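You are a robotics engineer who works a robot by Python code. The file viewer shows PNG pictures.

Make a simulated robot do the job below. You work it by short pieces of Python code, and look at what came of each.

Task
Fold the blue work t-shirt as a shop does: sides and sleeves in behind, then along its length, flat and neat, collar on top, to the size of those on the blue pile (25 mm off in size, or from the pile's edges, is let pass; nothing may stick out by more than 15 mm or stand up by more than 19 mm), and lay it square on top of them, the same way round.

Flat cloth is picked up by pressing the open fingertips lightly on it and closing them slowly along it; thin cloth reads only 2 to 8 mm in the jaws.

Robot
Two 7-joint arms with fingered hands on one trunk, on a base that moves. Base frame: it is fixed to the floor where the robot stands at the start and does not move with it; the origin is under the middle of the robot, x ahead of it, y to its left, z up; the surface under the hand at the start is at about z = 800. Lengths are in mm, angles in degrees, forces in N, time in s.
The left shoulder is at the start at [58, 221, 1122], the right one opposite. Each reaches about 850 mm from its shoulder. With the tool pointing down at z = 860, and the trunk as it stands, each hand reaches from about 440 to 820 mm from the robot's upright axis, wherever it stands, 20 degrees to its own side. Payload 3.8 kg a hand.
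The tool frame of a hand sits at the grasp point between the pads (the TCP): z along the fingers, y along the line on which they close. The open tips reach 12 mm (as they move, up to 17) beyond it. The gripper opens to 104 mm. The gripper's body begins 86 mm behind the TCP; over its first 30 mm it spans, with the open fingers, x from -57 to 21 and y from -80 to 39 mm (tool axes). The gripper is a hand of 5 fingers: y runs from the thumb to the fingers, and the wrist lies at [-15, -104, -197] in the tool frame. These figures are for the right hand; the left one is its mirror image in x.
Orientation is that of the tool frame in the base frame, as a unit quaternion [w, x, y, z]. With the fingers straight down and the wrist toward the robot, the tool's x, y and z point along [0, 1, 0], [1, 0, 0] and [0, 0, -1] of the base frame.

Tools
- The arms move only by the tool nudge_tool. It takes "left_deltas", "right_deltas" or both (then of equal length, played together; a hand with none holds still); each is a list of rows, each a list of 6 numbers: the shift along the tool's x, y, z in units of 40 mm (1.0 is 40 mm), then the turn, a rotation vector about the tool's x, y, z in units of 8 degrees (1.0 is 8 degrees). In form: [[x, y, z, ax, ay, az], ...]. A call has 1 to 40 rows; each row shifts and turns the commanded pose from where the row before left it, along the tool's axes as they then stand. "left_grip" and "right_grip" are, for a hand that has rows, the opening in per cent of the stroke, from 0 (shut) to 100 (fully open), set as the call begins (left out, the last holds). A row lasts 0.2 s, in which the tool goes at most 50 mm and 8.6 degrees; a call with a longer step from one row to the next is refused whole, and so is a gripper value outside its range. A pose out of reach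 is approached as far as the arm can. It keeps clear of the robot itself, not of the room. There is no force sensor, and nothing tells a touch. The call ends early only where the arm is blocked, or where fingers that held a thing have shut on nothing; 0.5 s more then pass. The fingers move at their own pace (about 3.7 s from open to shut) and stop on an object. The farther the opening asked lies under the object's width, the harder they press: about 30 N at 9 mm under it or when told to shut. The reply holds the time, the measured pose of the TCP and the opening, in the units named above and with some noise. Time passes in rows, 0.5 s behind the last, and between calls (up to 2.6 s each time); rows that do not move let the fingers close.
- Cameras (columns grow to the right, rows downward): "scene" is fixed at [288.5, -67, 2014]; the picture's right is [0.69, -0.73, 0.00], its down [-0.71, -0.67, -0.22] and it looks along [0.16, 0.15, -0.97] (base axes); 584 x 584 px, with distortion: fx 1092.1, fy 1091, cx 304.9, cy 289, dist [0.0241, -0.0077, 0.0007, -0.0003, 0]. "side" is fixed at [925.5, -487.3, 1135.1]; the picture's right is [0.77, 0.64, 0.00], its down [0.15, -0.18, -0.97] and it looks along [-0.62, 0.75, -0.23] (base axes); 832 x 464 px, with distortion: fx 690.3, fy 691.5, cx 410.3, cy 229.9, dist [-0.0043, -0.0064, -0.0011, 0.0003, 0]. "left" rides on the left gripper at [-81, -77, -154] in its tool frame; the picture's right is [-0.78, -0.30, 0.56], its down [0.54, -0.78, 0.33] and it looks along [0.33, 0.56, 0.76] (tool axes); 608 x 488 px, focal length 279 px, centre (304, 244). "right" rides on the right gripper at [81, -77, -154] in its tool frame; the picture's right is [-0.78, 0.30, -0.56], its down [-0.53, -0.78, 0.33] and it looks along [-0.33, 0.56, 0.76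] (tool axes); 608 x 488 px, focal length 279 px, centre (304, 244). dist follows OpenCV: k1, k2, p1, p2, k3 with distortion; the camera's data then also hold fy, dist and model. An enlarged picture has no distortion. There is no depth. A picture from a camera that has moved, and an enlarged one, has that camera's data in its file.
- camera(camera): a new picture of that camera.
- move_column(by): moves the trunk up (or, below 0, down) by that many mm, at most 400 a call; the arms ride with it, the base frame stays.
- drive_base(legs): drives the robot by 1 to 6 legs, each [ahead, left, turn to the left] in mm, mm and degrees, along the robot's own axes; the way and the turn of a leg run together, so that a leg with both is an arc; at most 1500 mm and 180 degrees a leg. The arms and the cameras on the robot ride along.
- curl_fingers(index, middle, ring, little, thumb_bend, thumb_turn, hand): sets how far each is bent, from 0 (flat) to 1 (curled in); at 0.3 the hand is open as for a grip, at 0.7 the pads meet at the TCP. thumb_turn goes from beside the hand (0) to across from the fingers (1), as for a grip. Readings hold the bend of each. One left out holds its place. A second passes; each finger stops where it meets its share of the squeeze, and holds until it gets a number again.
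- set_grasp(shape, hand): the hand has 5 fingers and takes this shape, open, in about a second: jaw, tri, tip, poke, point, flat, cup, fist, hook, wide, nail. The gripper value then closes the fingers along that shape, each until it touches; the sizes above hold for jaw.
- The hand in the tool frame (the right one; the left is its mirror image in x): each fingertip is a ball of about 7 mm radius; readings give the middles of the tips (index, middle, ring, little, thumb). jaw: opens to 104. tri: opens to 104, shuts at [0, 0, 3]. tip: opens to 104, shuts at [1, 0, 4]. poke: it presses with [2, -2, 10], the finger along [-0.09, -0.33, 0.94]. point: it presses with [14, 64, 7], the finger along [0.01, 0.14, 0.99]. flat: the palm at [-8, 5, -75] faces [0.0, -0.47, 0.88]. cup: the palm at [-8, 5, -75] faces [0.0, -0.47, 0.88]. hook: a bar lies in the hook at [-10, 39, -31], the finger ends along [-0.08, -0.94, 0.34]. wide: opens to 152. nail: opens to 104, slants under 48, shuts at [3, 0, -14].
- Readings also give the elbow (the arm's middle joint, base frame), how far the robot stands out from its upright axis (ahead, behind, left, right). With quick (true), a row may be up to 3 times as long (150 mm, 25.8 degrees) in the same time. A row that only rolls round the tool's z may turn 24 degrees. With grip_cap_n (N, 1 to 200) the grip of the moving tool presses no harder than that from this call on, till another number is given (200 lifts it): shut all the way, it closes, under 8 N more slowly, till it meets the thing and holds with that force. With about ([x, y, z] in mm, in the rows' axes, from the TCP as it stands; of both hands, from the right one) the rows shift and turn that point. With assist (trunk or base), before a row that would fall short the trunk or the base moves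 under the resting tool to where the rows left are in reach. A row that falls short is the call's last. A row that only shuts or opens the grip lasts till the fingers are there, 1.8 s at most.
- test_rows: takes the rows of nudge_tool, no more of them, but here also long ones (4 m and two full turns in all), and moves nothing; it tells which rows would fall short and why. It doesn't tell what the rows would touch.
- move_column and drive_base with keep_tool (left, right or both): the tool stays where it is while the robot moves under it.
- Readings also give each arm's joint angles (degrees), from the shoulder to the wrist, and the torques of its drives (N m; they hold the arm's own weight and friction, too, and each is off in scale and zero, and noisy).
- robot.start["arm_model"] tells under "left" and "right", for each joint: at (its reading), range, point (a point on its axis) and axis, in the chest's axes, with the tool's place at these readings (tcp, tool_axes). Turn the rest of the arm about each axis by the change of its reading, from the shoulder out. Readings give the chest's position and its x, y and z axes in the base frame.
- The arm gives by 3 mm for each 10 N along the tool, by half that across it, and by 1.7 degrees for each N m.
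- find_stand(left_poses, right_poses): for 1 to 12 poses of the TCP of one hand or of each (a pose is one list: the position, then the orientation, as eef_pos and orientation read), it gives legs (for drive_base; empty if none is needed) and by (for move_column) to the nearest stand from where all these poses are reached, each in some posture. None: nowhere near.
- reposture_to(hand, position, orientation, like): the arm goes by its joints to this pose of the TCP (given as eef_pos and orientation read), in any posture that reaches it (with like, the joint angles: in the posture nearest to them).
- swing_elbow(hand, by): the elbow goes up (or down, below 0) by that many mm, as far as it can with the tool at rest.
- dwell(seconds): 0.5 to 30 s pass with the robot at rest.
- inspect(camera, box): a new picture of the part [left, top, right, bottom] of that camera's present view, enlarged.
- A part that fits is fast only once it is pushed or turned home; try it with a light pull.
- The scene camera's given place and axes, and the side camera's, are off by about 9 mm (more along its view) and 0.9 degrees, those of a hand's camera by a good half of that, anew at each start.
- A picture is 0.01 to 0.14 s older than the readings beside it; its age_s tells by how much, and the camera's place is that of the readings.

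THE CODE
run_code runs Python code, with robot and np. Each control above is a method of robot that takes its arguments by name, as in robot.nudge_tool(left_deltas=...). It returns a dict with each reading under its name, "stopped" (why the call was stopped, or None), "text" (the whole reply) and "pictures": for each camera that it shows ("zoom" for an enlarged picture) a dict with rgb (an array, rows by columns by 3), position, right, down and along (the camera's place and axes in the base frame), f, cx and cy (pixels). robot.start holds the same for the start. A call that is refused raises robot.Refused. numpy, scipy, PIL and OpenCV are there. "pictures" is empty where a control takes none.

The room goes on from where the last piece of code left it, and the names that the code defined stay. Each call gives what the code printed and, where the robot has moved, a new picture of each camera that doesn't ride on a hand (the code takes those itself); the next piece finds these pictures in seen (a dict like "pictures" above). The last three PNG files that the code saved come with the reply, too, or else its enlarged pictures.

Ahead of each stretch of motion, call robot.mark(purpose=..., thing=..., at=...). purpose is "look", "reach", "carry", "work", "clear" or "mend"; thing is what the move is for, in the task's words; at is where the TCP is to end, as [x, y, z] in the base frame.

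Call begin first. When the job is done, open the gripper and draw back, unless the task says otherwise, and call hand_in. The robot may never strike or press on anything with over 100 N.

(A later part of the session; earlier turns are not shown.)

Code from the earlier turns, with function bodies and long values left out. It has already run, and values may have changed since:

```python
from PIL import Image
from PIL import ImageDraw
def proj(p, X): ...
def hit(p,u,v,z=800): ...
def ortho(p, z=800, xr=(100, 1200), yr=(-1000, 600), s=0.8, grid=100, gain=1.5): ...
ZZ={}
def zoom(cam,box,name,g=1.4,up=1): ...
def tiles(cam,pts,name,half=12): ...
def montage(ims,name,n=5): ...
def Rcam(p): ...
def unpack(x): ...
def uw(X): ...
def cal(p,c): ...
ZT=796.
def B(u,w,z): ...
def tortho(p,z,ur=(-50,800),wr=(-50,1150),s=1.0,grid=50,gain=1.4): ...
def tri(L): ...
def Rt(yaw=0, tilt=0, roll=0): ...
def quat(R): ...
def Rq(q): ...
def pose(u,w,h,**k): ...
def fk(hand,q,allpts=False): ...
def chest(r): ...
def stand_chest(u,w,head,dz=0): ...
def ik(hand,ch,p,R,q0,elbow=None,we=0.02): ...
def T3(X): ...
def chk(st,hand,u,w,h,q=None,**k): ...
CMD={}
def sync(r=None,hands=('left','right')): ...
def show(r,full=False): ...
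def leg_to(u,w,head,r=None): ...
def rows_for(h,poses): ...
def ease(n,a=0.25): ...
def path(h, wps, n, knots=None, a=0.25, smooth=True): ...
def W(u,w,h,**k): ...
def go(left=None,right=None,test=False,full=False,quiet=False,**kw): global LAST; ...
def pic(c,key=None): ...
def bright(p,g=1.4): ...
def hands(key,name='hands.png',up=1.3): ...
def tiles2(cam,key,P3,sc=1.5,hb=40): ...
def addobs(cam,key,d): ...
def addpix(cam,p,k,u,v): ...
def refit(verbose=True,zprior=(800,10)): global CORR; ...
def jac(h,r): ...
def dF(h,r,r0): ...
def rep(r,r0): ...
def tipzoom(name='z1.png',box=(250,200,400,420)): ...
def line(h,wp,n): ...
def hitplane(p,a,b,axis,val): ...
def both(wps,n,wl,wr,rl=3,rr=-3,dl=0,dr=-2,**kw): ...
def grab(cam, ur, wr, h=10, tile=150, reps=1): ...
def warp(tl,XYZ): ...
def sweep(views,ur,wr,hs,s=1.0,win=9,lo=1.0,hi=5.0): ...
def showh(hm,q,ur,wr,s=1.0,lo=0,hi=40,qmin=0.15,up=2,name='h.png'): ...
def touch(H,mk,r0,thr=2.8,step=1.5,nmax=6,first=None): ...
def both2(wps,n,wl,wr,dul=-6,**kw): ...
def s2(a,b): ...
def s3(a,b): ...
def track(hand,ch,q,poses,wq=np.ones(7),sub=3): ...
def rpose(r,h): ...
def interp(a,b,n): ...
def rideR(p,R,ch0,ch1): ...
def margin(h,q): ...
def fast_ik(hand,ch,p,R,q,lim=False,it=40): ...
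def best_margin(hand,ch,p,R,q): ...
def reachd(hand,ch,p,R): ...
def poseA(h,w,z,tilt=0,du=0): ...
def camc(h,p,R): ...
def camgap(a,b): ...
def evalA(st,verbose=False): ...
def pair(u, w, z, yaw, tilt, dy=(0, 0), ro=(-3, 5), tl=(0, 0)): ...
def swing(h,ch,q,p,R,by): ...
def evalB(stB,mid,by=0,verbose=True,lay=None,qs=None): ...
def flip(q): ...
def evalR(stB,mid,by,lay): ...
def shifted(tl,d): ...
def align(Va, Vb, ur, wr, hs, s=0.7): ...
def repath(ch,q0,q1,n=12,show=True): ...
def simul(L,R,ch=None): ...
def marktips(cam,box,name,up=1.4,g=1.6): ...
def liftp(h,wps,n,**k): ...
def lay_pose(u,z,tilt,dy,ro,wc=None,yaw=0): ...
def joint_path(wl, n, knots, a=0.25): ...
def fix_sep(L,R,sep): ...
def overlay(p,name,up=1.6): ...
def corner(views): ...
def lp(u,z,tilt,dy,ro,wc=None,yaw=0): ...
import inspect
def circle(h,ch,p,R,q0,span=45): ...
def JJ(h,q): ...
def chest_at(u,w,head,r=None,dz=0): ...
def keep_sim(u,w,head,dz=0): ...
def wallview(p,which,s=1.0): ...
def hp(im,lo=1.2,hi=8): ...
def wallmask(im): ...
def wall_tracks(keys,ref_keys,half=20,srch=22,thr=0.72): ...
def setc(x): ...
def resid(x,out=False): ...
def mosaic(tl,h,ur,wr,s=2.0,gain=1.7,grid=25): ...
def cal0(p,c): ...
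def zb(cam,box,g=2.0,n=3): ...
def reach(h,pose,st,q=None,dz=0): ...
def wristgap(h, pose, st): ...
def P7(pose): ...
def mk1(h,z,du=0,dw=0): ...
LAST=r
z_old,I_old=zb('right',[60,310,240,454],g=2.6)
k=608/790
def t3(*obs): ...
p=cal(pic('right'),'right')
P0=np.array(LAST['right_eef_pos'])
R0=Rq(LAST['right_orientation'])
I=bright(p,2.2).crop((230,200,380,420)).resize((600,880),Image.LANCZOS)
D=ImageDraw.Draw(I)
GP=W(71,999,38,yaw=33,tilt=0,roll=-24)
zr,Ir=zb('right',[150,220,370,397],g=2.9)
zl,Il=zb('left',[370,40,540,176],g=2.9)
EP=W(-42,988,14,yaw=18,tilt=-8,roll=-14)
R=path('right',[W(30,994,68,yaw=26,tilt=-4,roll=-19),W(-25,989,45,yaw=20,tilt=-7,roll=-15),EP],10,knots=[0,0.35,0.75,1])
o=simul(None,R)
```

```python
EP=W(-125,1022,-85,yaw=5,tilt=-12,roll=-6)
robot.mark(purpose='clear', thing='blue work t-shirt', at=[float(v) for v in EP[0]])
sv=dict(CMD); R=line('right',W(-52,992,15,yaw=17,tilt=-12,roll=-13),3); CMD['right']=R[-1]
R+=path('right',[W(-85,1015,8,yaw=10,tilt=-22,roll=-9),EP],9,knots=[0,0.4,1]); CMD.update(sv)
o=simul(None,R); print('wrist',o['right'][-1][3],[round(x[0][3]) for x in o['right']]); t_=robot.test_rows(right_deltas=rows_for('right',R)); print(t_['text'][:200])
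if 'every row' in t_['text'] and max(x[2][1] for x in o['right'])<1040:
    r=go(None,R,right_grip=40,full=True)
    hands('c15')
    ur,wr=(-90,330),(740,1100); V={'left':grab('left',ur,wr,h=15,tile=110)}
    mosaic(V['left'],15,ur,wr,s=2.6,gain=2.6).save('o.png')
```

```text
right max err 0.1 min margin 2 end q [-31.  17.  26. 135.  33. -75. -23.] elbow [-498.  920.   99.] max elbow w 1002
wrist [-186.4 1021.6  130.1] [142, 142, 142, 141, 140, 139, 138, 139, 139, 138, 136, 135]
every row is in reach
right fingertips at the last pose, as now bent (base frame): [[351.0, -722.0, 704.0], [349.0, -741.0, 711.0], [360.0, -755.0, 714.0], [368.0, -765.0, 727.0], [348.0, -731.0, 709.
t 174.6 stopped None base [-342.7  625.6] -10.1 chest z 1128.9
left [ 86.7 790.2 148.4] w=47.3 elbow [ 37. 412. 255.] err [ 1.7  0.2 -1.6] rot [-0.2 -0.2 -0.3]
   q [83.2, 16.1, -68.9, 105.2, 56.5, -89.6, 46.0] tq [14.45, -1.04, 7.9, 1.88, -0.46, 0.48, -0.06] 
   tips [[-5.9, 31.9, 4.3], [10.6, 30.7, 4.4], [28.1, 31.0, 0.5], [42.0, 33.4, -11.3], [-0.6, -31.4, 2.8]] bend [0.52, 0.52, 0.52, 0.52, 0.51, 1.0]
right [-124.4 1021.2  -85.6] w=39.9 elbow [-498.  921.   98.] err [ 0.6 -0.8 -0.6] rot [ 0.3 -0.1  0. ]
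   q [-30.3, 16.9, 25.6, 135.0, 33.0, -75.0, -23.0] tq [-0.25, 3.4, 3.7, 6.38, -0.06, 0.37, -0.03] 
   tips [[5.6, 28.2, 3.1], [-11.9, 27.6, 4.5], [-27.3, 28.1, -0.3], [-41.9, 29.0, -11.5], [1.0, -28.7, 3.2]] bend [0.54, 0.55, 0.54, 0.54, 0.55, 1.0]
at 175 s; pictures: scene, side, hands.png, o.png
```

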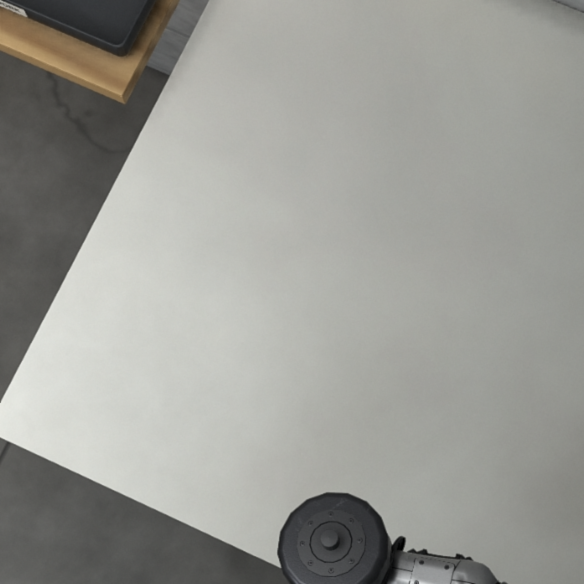

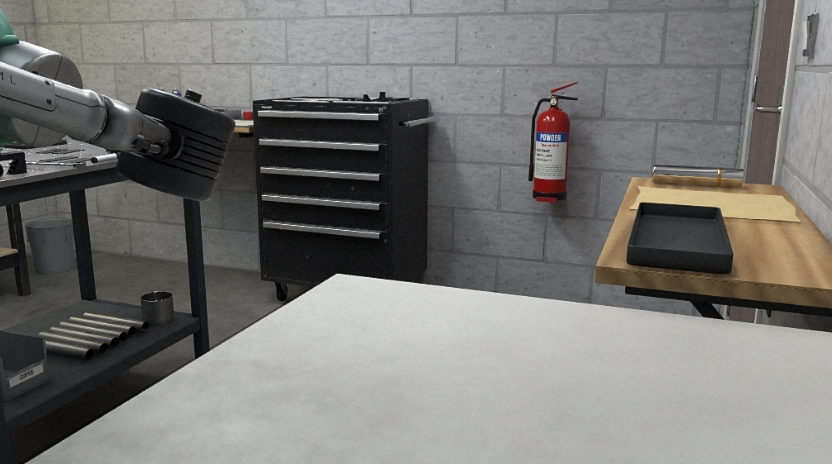

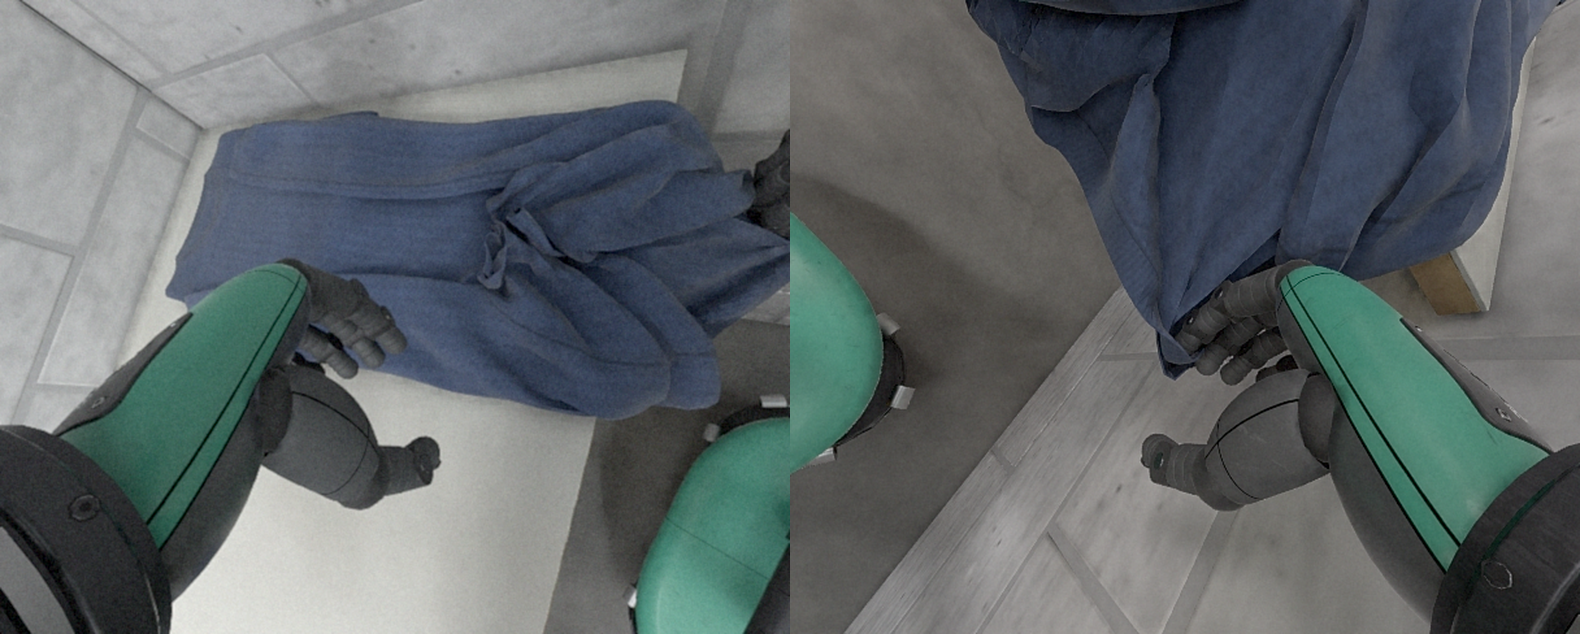

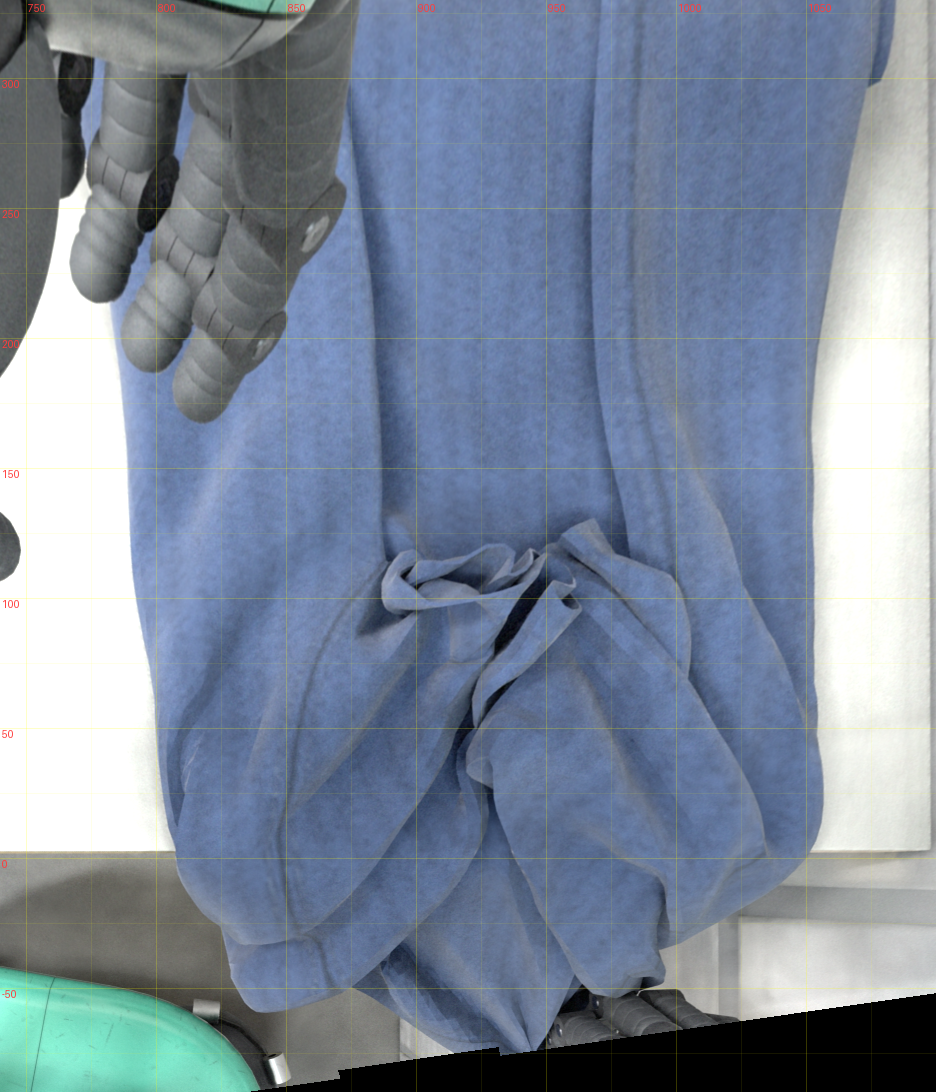

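```python
zr,Ir=zb('right',[250,190,400,310],g=3.5); zl,Il=zb('left',[470,60,608,260],g=3.0)
montage([Il,Ir],'z.png',2)
ur,wr=(300,700),(720,1120); V={'left':grab('left',ur,wr,h=45,tile=110)}
mosaic(V['left'],45,ur,wr,s=2,gain=2.2).save('o.png')
print(LAST['right_fingertips'],LAST['right_bend'],LAST['right_joint torques'])
```

```text
[[5.6, 28.2, 3.1], [-11.9, 27.6, 4.5], [-27.3, 28.1, -0.3], [-41.9, 29.0, -11.5], [1.0, -28.7, 3.2]] [0.54, 0.55, 0.54, 0.54, 0.55, 1.0] [-0.25, 3.4, 3.7, 6.38, -0.06, 0.37, -0.03]
at 175 s; pictures: z.png, o.png
```

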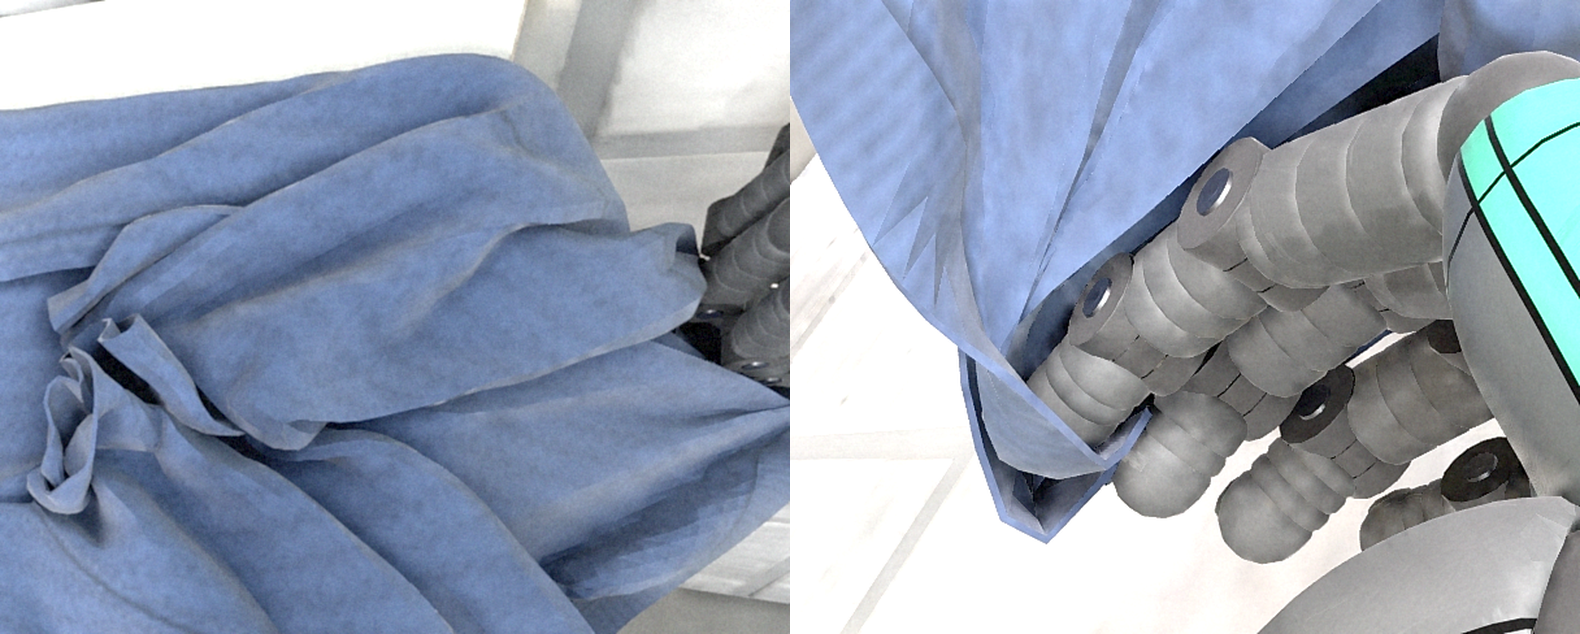

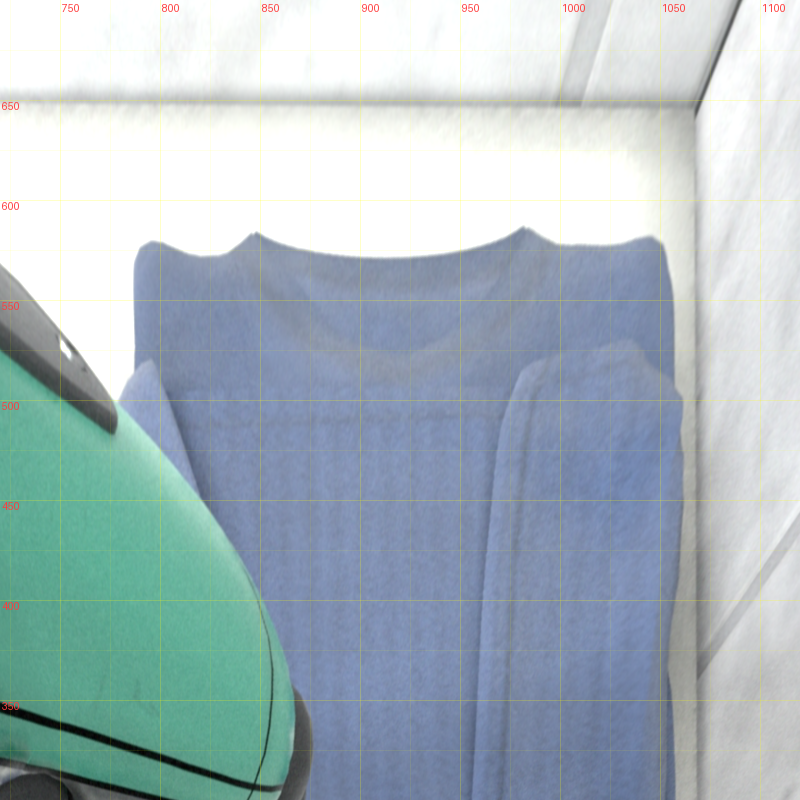

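```python
EP=W(-38,992,20,yaw=8,tilt=-10,roll=-10)
robot.mark(purpose='mend', thing='blue work t-shirt', at=[float(v) for v in EP[0]])
R=path('right',[W(-90,1014,10,yaw=7,tilt=-22,roll=-8),W(-25,1002,105,yaw=8,tilt=-14,roll=-10),W(70,995,85,yaw=8,tilt=-6,roll=-10),W(50,993,42,yaw=8,tilt=-6,roll=-10),EP],22,knots=[0,0.2,0.43,0.66,0.78,1],a=0.15)
o=simul(None,R); print([round(x[0][3]) for x in o['right']],'camgap',min(camgap(CMD['left'],b) for b in R)); t_=robot.test_rows(right_deltas=rows_for('right',R)); print(t_['text'][:60])
if 'every row' in t_['text'] and max(x[2][1] for x in o['right'])<1040:
    r=go(None,R,full=True)
    hands('c16')
```

```text
right max err 0.2 min margin 1 end q [ -9.  33.  15. 140.  34. -92.  -6.] elbow [-405. 1008.   90.] max elbow w 1038
[136, 137, 139, 139, 139, 140, 140, 140, 139, 137, 134, 130, 126, 125, 126, 127, 128, 131, 133, 137, 139, 140] camgap 110.04857379739208
every row is in reach
right fingertips at the last pose, as 
t 177.4 stopped stopped in row 9 (right hand): the arm was blocked; the commanded pose is now the measured one base [-342.7  625.6] -10.1 chest z 1129.8
left [ 86.4 788.9 148.7] w=47.3 elbow [ 37. 412. 255.] err [ 1.4 -1.1 -1.3] rot [-0.2 -0.2 -0.3]
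   q [83.1, 16.1, -69.0, 105.2, 56.4, -89.5, 45.9] tq [14.26, -0.73, 7.84, 1.93, -0.46, 0.48, -0.08] 
   tips [[-5.9, 31.9, 4.3], [10.6, 30.7, 4.4], [28.1, 31.0, 0.5], [42.0, 33.4, -11.3], [-0.6, -31.4, 2.8]] bend [0.52, 0.52, 0.52, 0.52, 0.51, 1.0]
right [ -68.7 1007.3   52.4] w=39.8 elbow [-391. 1050.  120.] err [-30.7  15.3  32.4] rot [ 9.3  1.8 -0.7]
   q [-5.9, 42.9, 18.9, 139.6, 46.1, -103.6, 0.1] tq [4.85, 6.36, 5.38, 4.02, -0.18, 0.33, 0.0] 
   tips [[6.6, 26.3, 3.6], [-10.8, 27.9, 4.2], [-27.3, 28.1, -0.3], [-41.9, 29.0, -11.5], [1.0, -28.7, 3.2]] bend [0.54, 0.54, 0.54, 0.54, 0.55, 1.0]
t: 177.4
left_eef_pos: [471.9, -441.1, 944.7]
left_orientation: [-0.057, 0.845, 0.53, -0.037]
left_gripper_width: 47.3
left_shape: jaw
left_bend: [0.52, 0.52, 0.52, 0.52, 0.51, 1.0]
left_fingertips: [[-5.9, 31.9, 4.3], [10.6, 30.7, 4.4], [28.1, 31.0, 0.5], [42.0, 33.4, -11.3], [-0.6, -31.4, 2.8]]
left_joint angles: [83.1, 16.1, -69.0, 105.2, 56.4, -89.5, 45.9]
left_joint torques: [14.26, -0.73, 7.84, 1.93, -0.46, 0.48, -0.08]
left_elbow: [303.0, -101.1, 1051.1]
right_eef_pos: [396.0, -698.0, 848.4]
right_orientation: [-0.027, 0.51, 0.841, -0.18]
right_gripper_width: 39.8
right_shape: jaw
right_bend: [0.54, 0.54, 0.54, 0.54, 0.55, 1.0]
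right_fingertips: [[6.6, 26.3, 3.6], [-10.8, 27.9, 4.2], [-27.3, 28.1, -0.3], [-41.9, 29.0, -11.5], [1.0, -28.7, 3.2]]
right_joint angles: [-5.9, 42.9, 18.9, 139.6, 46.1, -103.6, 0.1]
right_joint torques: [4.85, 6.36, 5.38, 4.02, -0.18, 0.33, 0.0]
right_elbow: [105.0, -842.9, 916.0]
right joints allow a turn about the tool's z of: [20.0, -210.0]
trunk travel left (down, up): [-203.0, 253.0]
robot x, y, heading: [13.1, -425.6, 8.8]
stands out: [530.0, 380.0, 350.0, 500.0]
chest position: [29.4, -421.1, 1129.8]
chest axes: [[0.9745, 0.1495, -0.1673], [-0.1518, 0.9884, -0.0012], [0.1651, 0.0266, 0.9859]]
stopped in row 9 (right hand): the arm was blocked; the commanded pose is now the measured one
at 177 s; pictures: scene, side, hands.png
```

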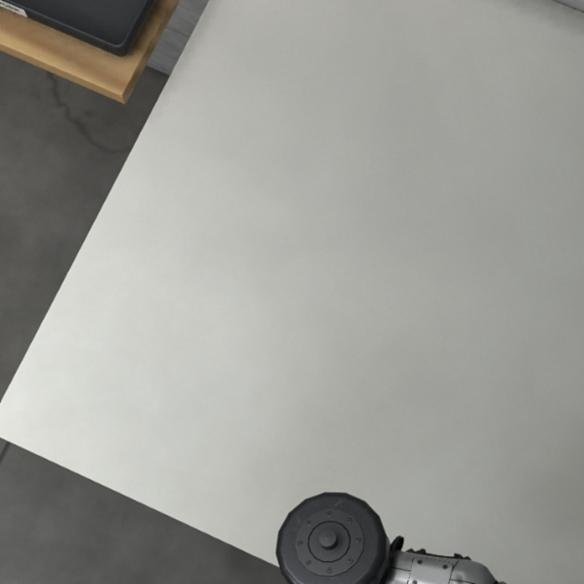

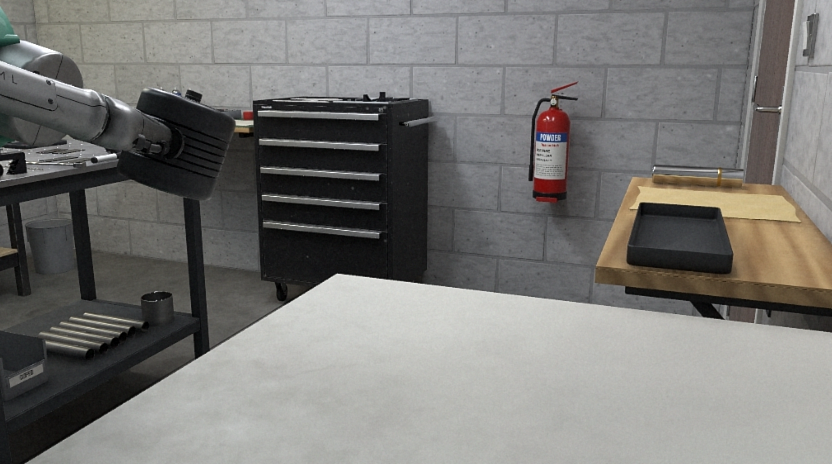

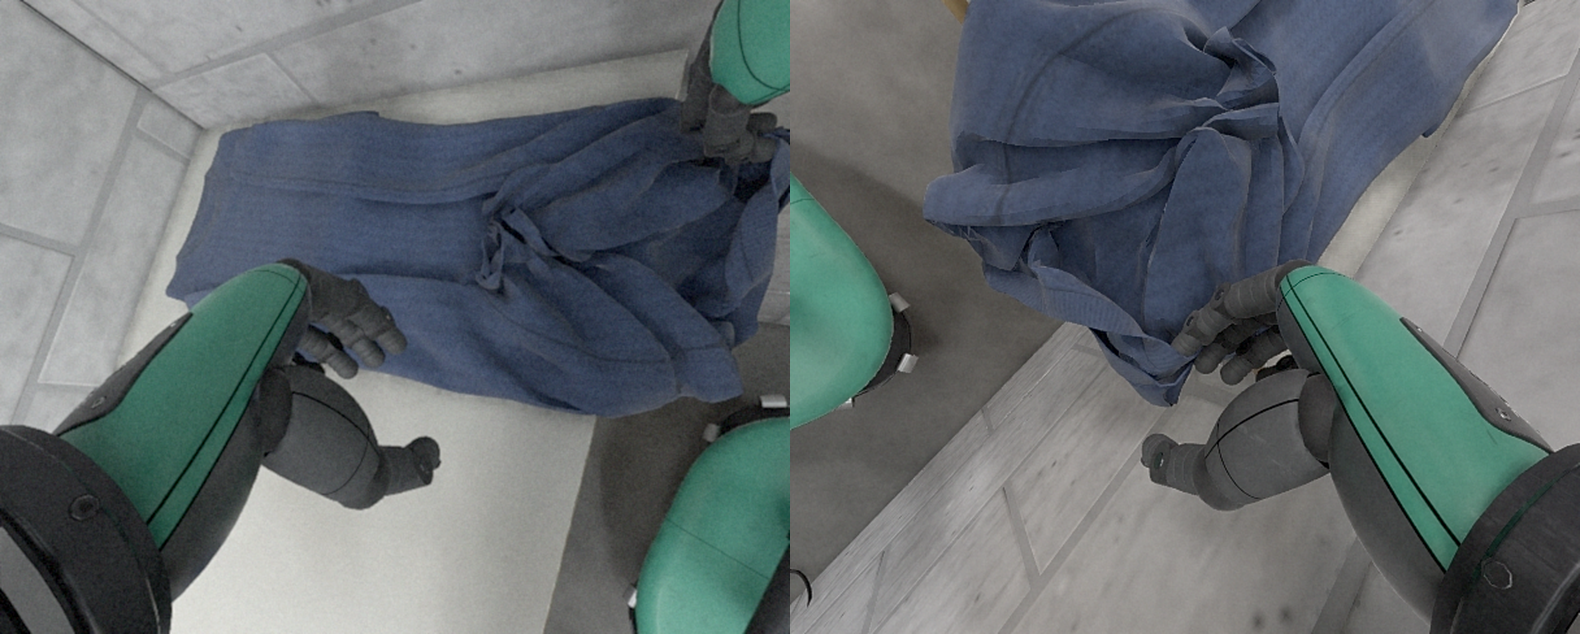

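```python
sync(hands=('right',))
o,e=circle('right',chest(LAST),*CMD['right'],LAST['right_joint angles'])
for q,el in o[::4]: print('   ',q.round(),T3(el).round())
robot.mark(purpose='mend', thing='blue work t-shirt', at=[float(v) for v in CMD['right'][0]])
r=robot.swing_elbow(hand='right',by=-50); LAST=r; show(r,True); print(r['stands out'],r['stopped'])
```

```text
[   1.   26.   19.  140.   33. -114.  -13.] [-361.  984.   68.]
    [  -3.   35.   19.  140.   41. -108.   -5.] [-380. 1022.   95.]
    [  -7.   45.   19.  140.   48. -102.    2.] [-394. 1057.  130.]
    [-13.  55.  21. 140.  53. -94.   8.] [-404. 1087.  171.]
    [-20.  64.  25. 140.  58. -87.  13.] [-408. 1109.  214.]
    [-30.  71.  32. 140.  61. -81.  16.] [-408. 1122.  250.]
    [-41.  75.  42. 140.  63. -77.  19.] [-406. 1129.  275.]
    [-52.  78.  52. 140.  65. -74.  20.] [-404. 1132.  293.]
    [-64.  79.  63. 140.  66. -71.  21.] [-402. 1134.  307.]
t 178.3 stopped None base [-342.7  625.7] -10.1 chest z 1130.0
left [ 86.8 790.  148.4] w=47.3 elbow [ 37. 412. 255.] err [ 1.8  0.  -1.6] rot [-0.2 -0.2 -0.4]
   q [83.1, 16.1, -69.0, 105.2, 56.4, -89.5, 45.9] tq [14.52, -1.17, 7.93, 2.2, -0.44, 0.49, -0.07] 
   tips [[-5.9, 31.9, 4.3], [10.6, 30.7, 4.4], [28.1, 31.0, 0.5], [42.0, 33.4, -11.3], [-0.6, -31.4, 2.8]] bend [0.52, 0.52, 0.52, 0.52, 0.51, 1.0]
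right [ -68.9 1007.5   52.2] w=39.8 elbow [-363.  991.   71.] err [-0.2  0.2 -0.2] rot [ 0.2  0.3 -0.2]
   q [0.6, 27.3, 19.1, 139.6, 34.8, -113.4, -11.8] tq [5.48, 5.17, 3.39, 4.96, -0.23, 0.32, 0.0] 
   tips [[6.6, 26.3, 3.6], [-10.8, 27.9, 4.2], [-27.3, 28.1, -0.3], [-41.9, 29.0, -11.5], [1.0, -28.7, 3.2]] bend [0.54, 0.54, 0.54, 0.54, 0.55, 1.0]
[530.0, 380.0, 350.0, 430.0] None
at 178 s; pictures: scene, side
```

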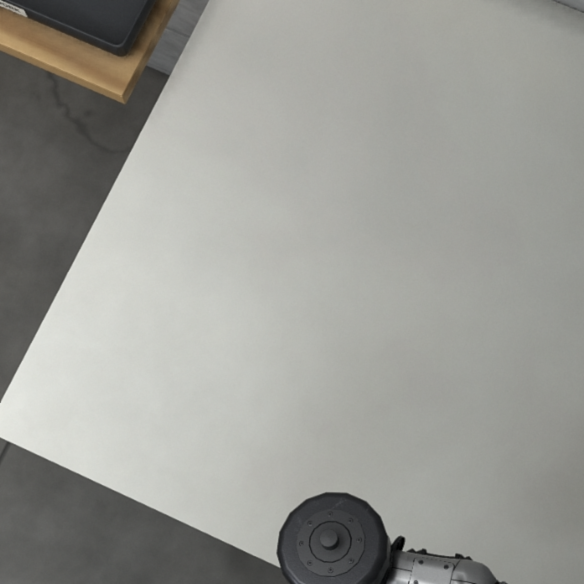

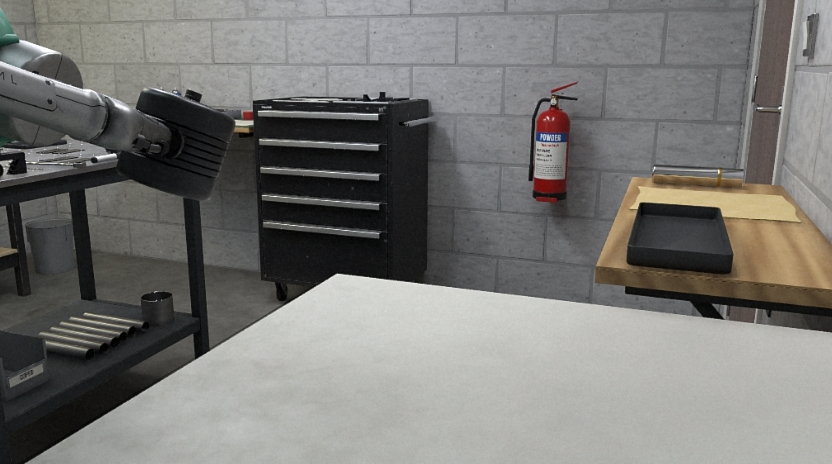

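```python
zr,Ir=zb('right',[220,210,380,338],g=3.2); zl,Il=zb('left',[460,40,608,220],g=3.0)
montage([Il,Ir],'z.png',2)
```

```text
at 178 s; pictures: z.png
```

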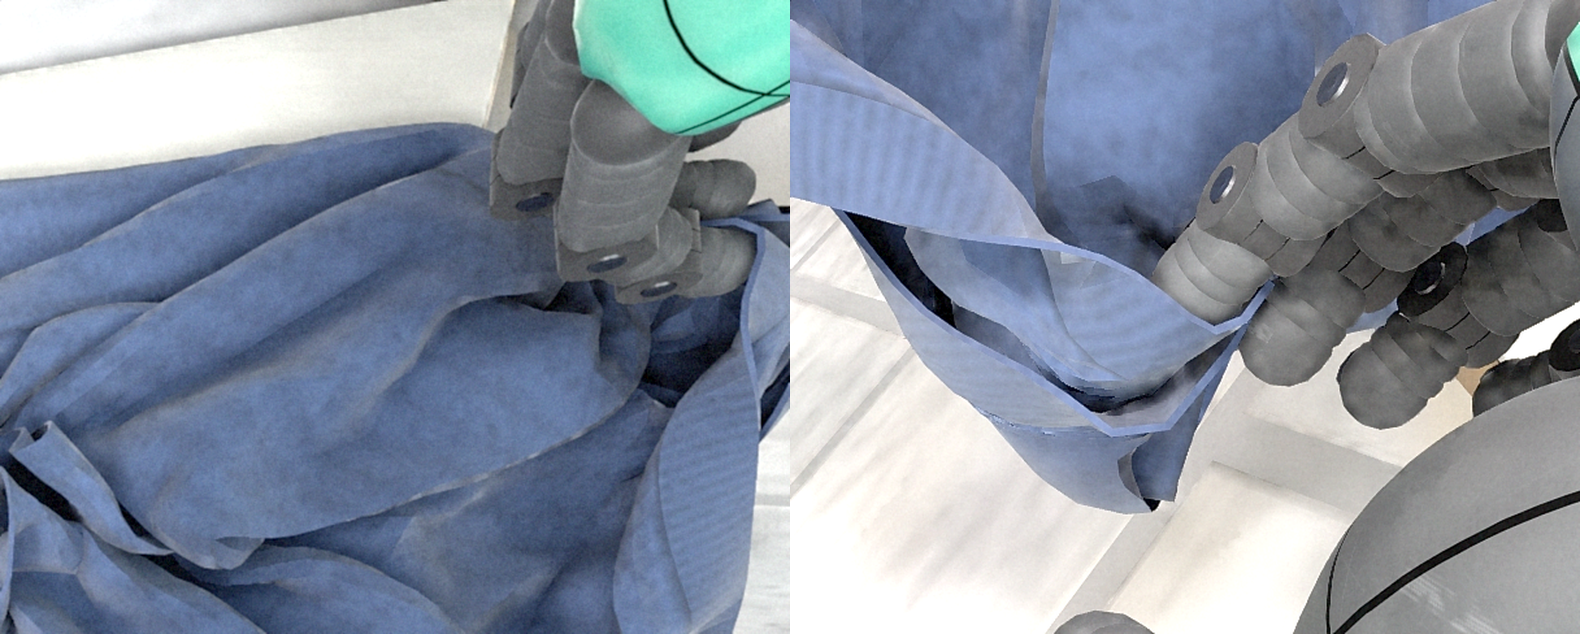

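```python
robot.mark(purpose='clear', thing='blue work t-shirt', at=[float(v) for v in CMD['right'][0]])
r=robot.curl_fingers(hand='right',index=0.3,middle=0.68); LAST=r; show(r,True)
hands('c17')
```

```text
t 179.7 stopped None base [-342.7  625.6] -10.1 chest z 1130.0
left [ 86.5 790.4 148.4] w=47.3 elbow [ 37. 412. 256.] err [ 1.5  0.4 -1.6] rot [-0.2 -0.2 -0.3]
   q [83.1, 16.1, -69.0, 105.2, 56.4, -89.4, 45.9] tq [14.29, -0.68, 7.91, 1.88, -0.47, 0.48, -0.06] 
   tips [[-5.9, 31.9, 4.3], [10.6, 30.7, 4.4], [28.1, 31.0, 0.5], [42.0, 33.4, -11.3], [-0.6, -31.4, 2.8]] bend [0.52, 0.52, 0.52, 0.52, 0.51, 1.0]
right [ -69.  1007.8   52. ] w=66.2 elbow [-363.  991.   72.] err [-0.3  0.5 -0.4] rot [ 0.1  0.2 -0.1]
   q [0.6, 27.5, 18.9, 139.6, 34.7, -113.3, -11.7] tq [4.89, 4.83, 3.4, 4.92, -0.12, 0.37, 0.01] 
   tips [[6.2, 51.5, 4.9], [-10.9, 9.5, 4.1], [-27.3, 28.1, -0.3], [-41.9, 29.0, -11.5], [1.0, -28.7, 3.2]] bend [0.35, 0.67, 0.54, 0.54, 0.55, 1.0]
at 180 s; pictures: scene, side, hands.png
```

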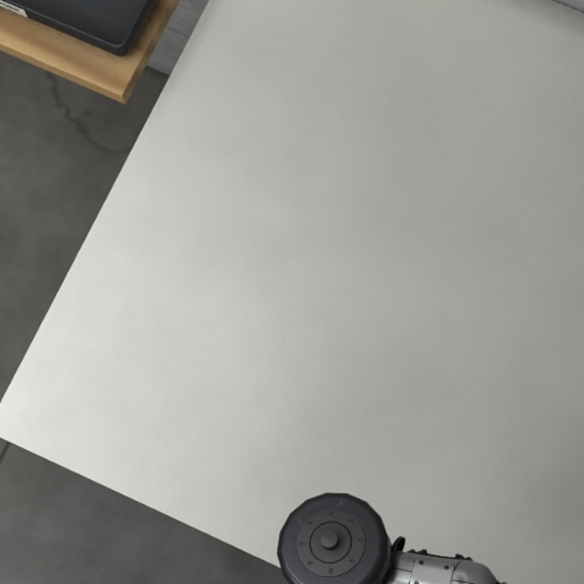

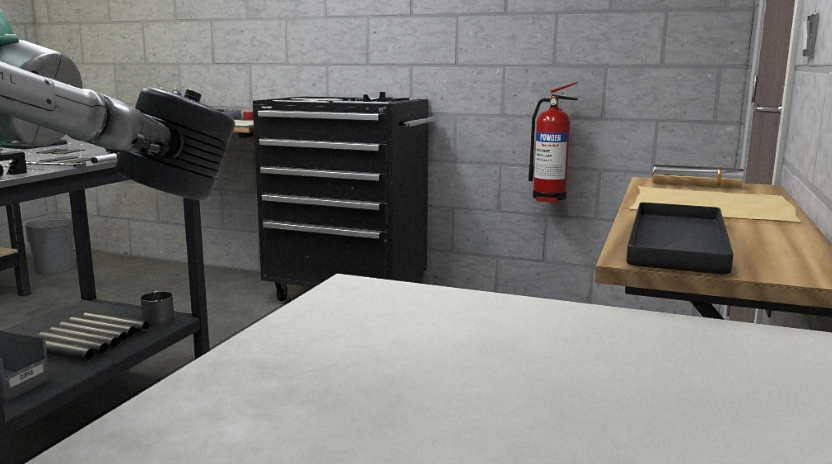

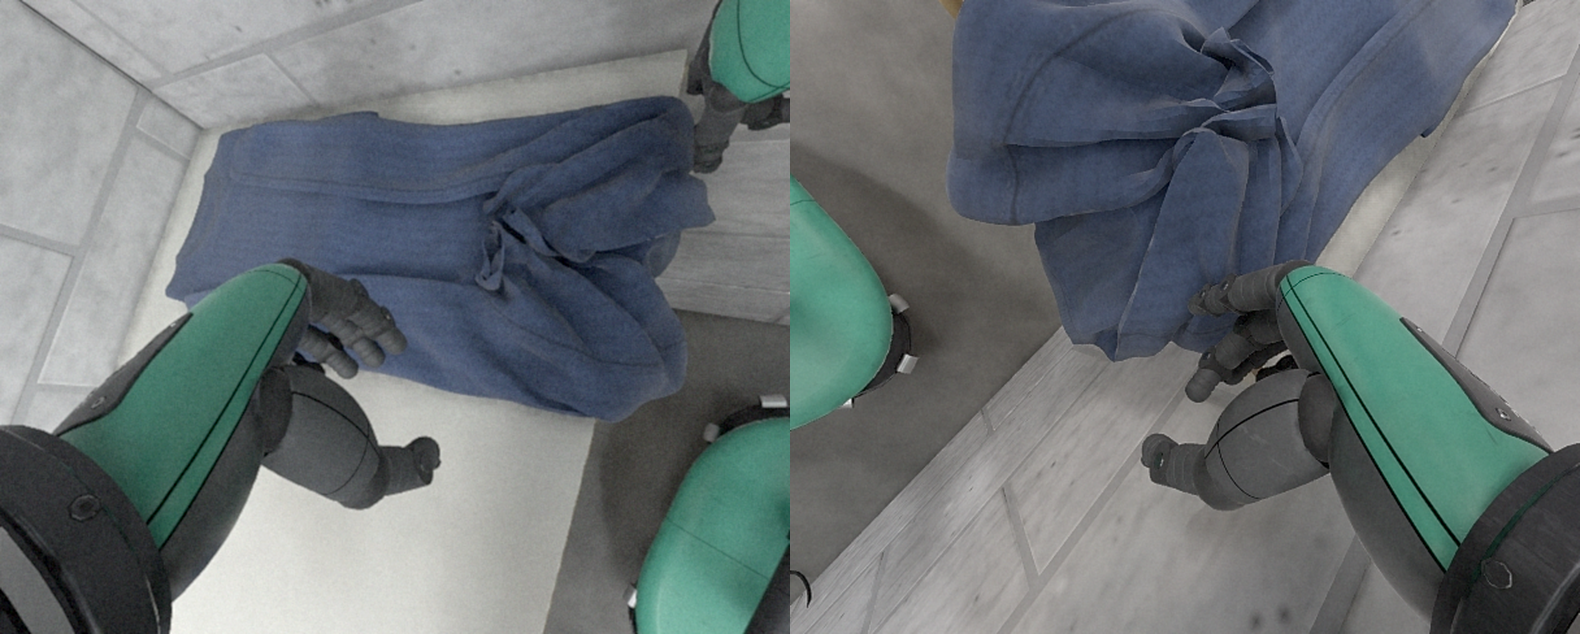

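```python
zr,Ir=zb('right',[200,20,460,290],g=3.0); zl,Il=zb('left',[360,60,570,228],g=3.0)
montage([Il,Ir],'z.png',2); ZZ.update(l3=zl,r3=zr)
ur,wr=(-70,160),(840,1070); hs=np.arange(-40,60,1.5)
V={c:grab(c,ur,wr,h=15,tile=110) for c in ('left','right')}
montage([mosaic(V[c],18,ur,wr,s=3.3,gain=2.8) for c in ('left','right')],'o.png',2)
c_=B(50,950,ZT+15); n_=np.cross(V['left'][0]['position']-c_,V['right'][0]['position']-c_); n_/=np.linalg.norm(n_)
sc=[(sweep([V['left'],shifted(V['right'],n_*t)],(0,150),(850,1040),np.arange(0,50,2.),s=0.8)[1].mean(),t) for t in np.arange(-10,10.1,1.5)]; print(max(sc))
hm,q,_=sweep([V['left'],shifted(V['right'],n_*max(sc)[1])],ur,wr,hs,s=1.5,win=4,lo=0.7,hi=3.5); showh(hm,q,ur,wr,s=1.5,lo=-10,hi=50,up=3,qmin=0.2)
```

```text
(np.float32(0.4083872), np.float64(-5.5))
at 181 s; pictures: z.png, o.png, h.png
```

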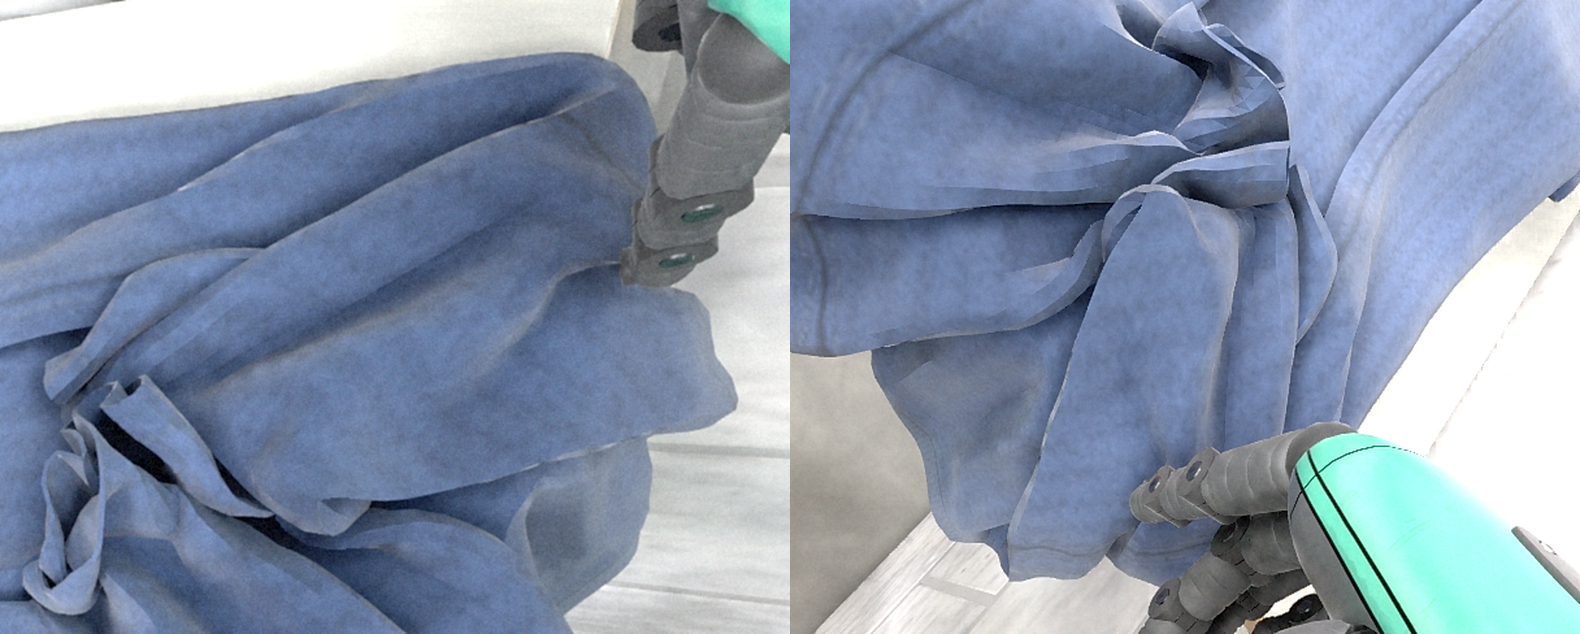

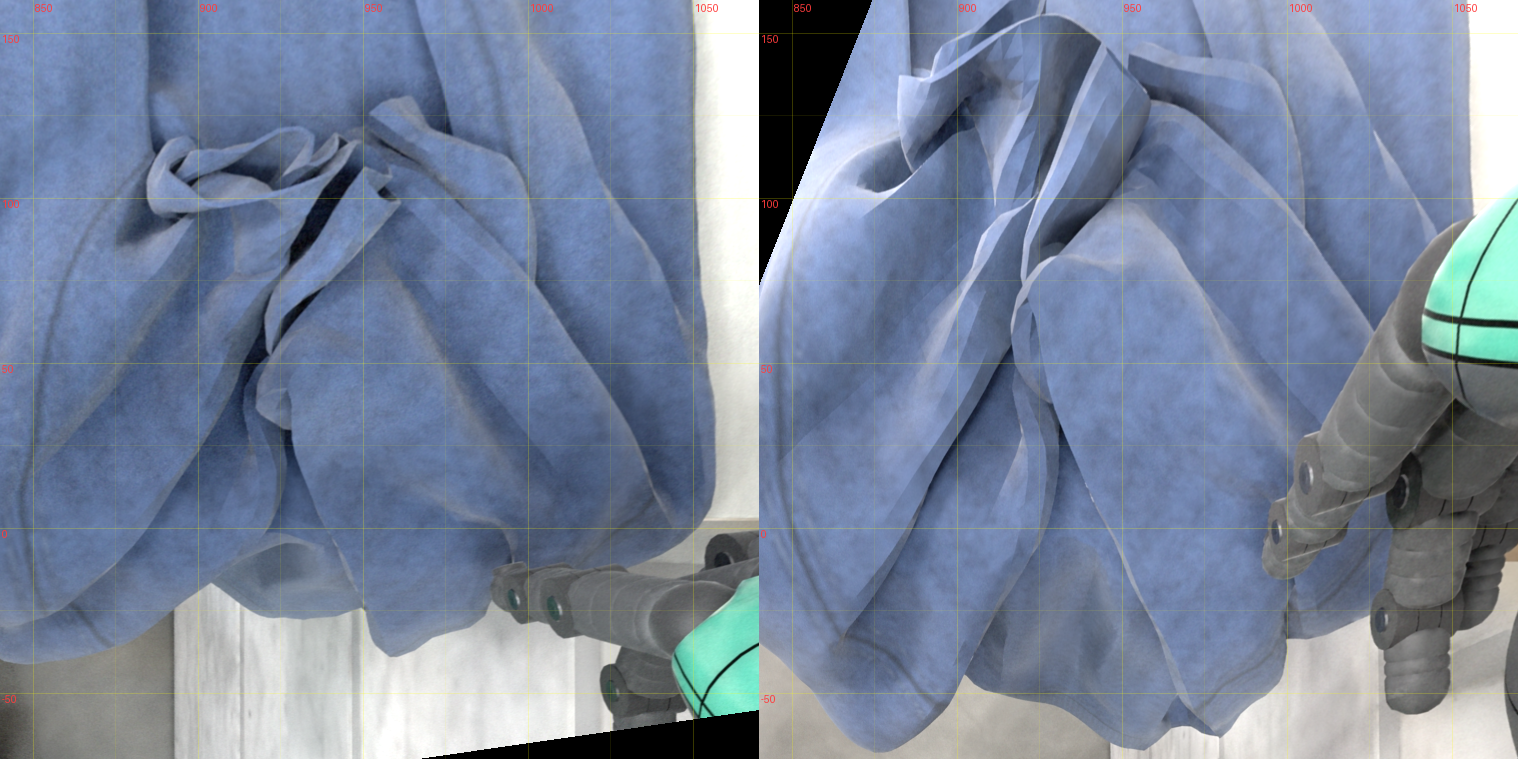

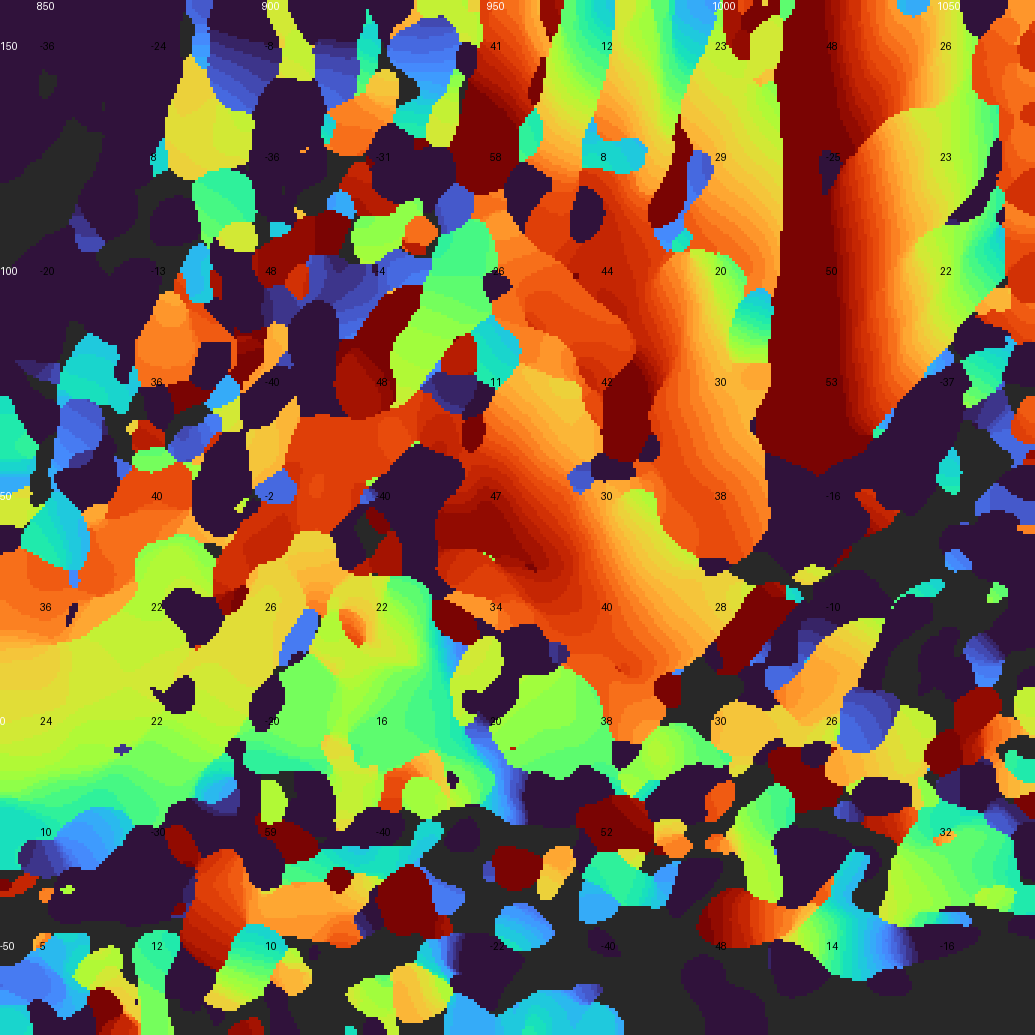

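```python
src=inspect.getsource(track).replace("bad=((q+np.degrees(dq)<lo+1)&(dq<0))|((q+np.degrees(dq)>hi-1)&(dq>0))","mg=np.array([10,10,10,1,10,10,10]); bad=((q+np.degrees(dq)<lo+mg)&(dq<0))|((q+np.degrees(dq)>hi-mg)&(dq>0))")
exec(src)
zl,zr=ZZ['l3'],ZZ['r3']; print(zl['rgb'].shape,zr['rgb'].shape)
print('S corner',t3((zl,'left',733,405),(zr,'right',218,578)))
print('S right',t3((zl,'left',700,295),(zr,'right',318,558)))
def ride(st):
    # where the hands stand after a drive with the arms riding
    out={}; c,Rc=chest_at(*st); c0,R0=chest(LAST)
    for h in ('left','right'):
        p,R=CMD[h]; out[h]=(c+Rc@R0.T@(p-c0),Rc@R0.T@R)
    return out
for st in [(-343,535,-16),(-343,535,-20),(-360,540,-20)]:
    rd=ride(st); ch=chest_at(*st); print(st,{h:T3(rd[h][0]) for h in rd})
    for h,P_ in (('left',W(-35,972,12,yaw=-80,tilt=0,roll=0)),('left',W(-35,972,12,yaw=-80,tilt=0,roll=-15)),('right',W(-190,1000,-120,yaw=-5,tilt=-5,roll=-5))):
        q,e,el,wr_=reach(h,P_,st); print('   ',h,'err %.0f'%e,q.round(),'elbow',el.round(),'from axis %.0f'%np.hypot(el[0]-st[0],el[1]-st[1]),'wrist',wr_.round(),'cam',T3(camc(h,*P_)).round())
    o,e=circle('right',ch,*rd['right'],LAST['right_joint angles']); print('    worst elbow w',max(T3(el)[1] for q,el in o))
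```

```text
(488, 608, 3) (488, 608, 3)
S corner (array([ -46.5, 1007.3,  -72.9]), array([3.8, 3.8]))
S right (array([ -28. , 1005.5,   -3.7]), array([5.7, 5.7]))
(-343, 535, -16) {'left': array([ 65.5, 742.5, 150. ]), 'right': array([-109.6,  942.9,   52.4])}
    left err 80 [  89.  -13. -103.   65.   67.  -45.   34.] elbow [  9. 502. 272.] from axis 354 wrist [ 10. 822. 193.] cam [-134.  903.  177.]
    left err 74 [ 81. -13. -92.  57.  77. -44.  18.] elbow [ -0. 501. 240.] from axis 344 wrist [ 46. 823. 188.] cam [-90. 895. 194.]
    right err 0 [-29.   7.  36. 125.  42. -66. -40.] elbow [-520.  769.   88.] from axis 293 wrist [-276.  990.   86.] cam [-252.  894.   44.]
    worst elbow w 1036.7
(-343, 535, -20) {'left': array([ 50.1, 770.5, 150. ]), 'right': array([-138.7,  958.2,   52.4])}
    left err 43 [ 76. -13. -84.  64.  50. -56.  25.] elbow [ -6. 522. 218.] from axis 337 wrist [-14. 850. 202.] cam [-134.  903.  177.]
    left err 20 [ 88. -13. -99.  59.  87. -39.  18.] elbow [  9. 526. 264.] from axis 352 wrist [ 21. 847. 194.] cam [-90. 895. 194.]
    right err 0 [-26.  10.  31. 124.  40. -67. -38.] elbow [-525.  774.   81.] from axis 301 wrist [-276.  990.   86.] cam [-252.  894.   44.]
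    worst elbow w 1027.8
(-360, 540, -20) {'left': array([ 33.1, 775.5, 150. ]), 'right': array([-155.7,  963.2,   52.4])}
    left err 29 [ 78. -13. -85.  63.  54. -54.  22.] elbow [-20. 528. 225.] from axis 340 wrist [-23. 856. 204.] cam [-134.  903.  177.]
    left err 2 [ 83. -13. -91.  57.  82. -44.  12.] elbow [-14. 531. 246.] from axis 346 wrist [ 11. 856. 198.] cam [-90. 895. 194.]
    right err 0 [-24.  11.  28. 124.  38. -67. -35.] elbow [-535.  786.   77.] from axis 302 wrist [-276.  990.   86.] cam [-252.  894.   44.]
    worst elbow w 1032.8
at 181 s; pictures: none, as the robot has not moved
```

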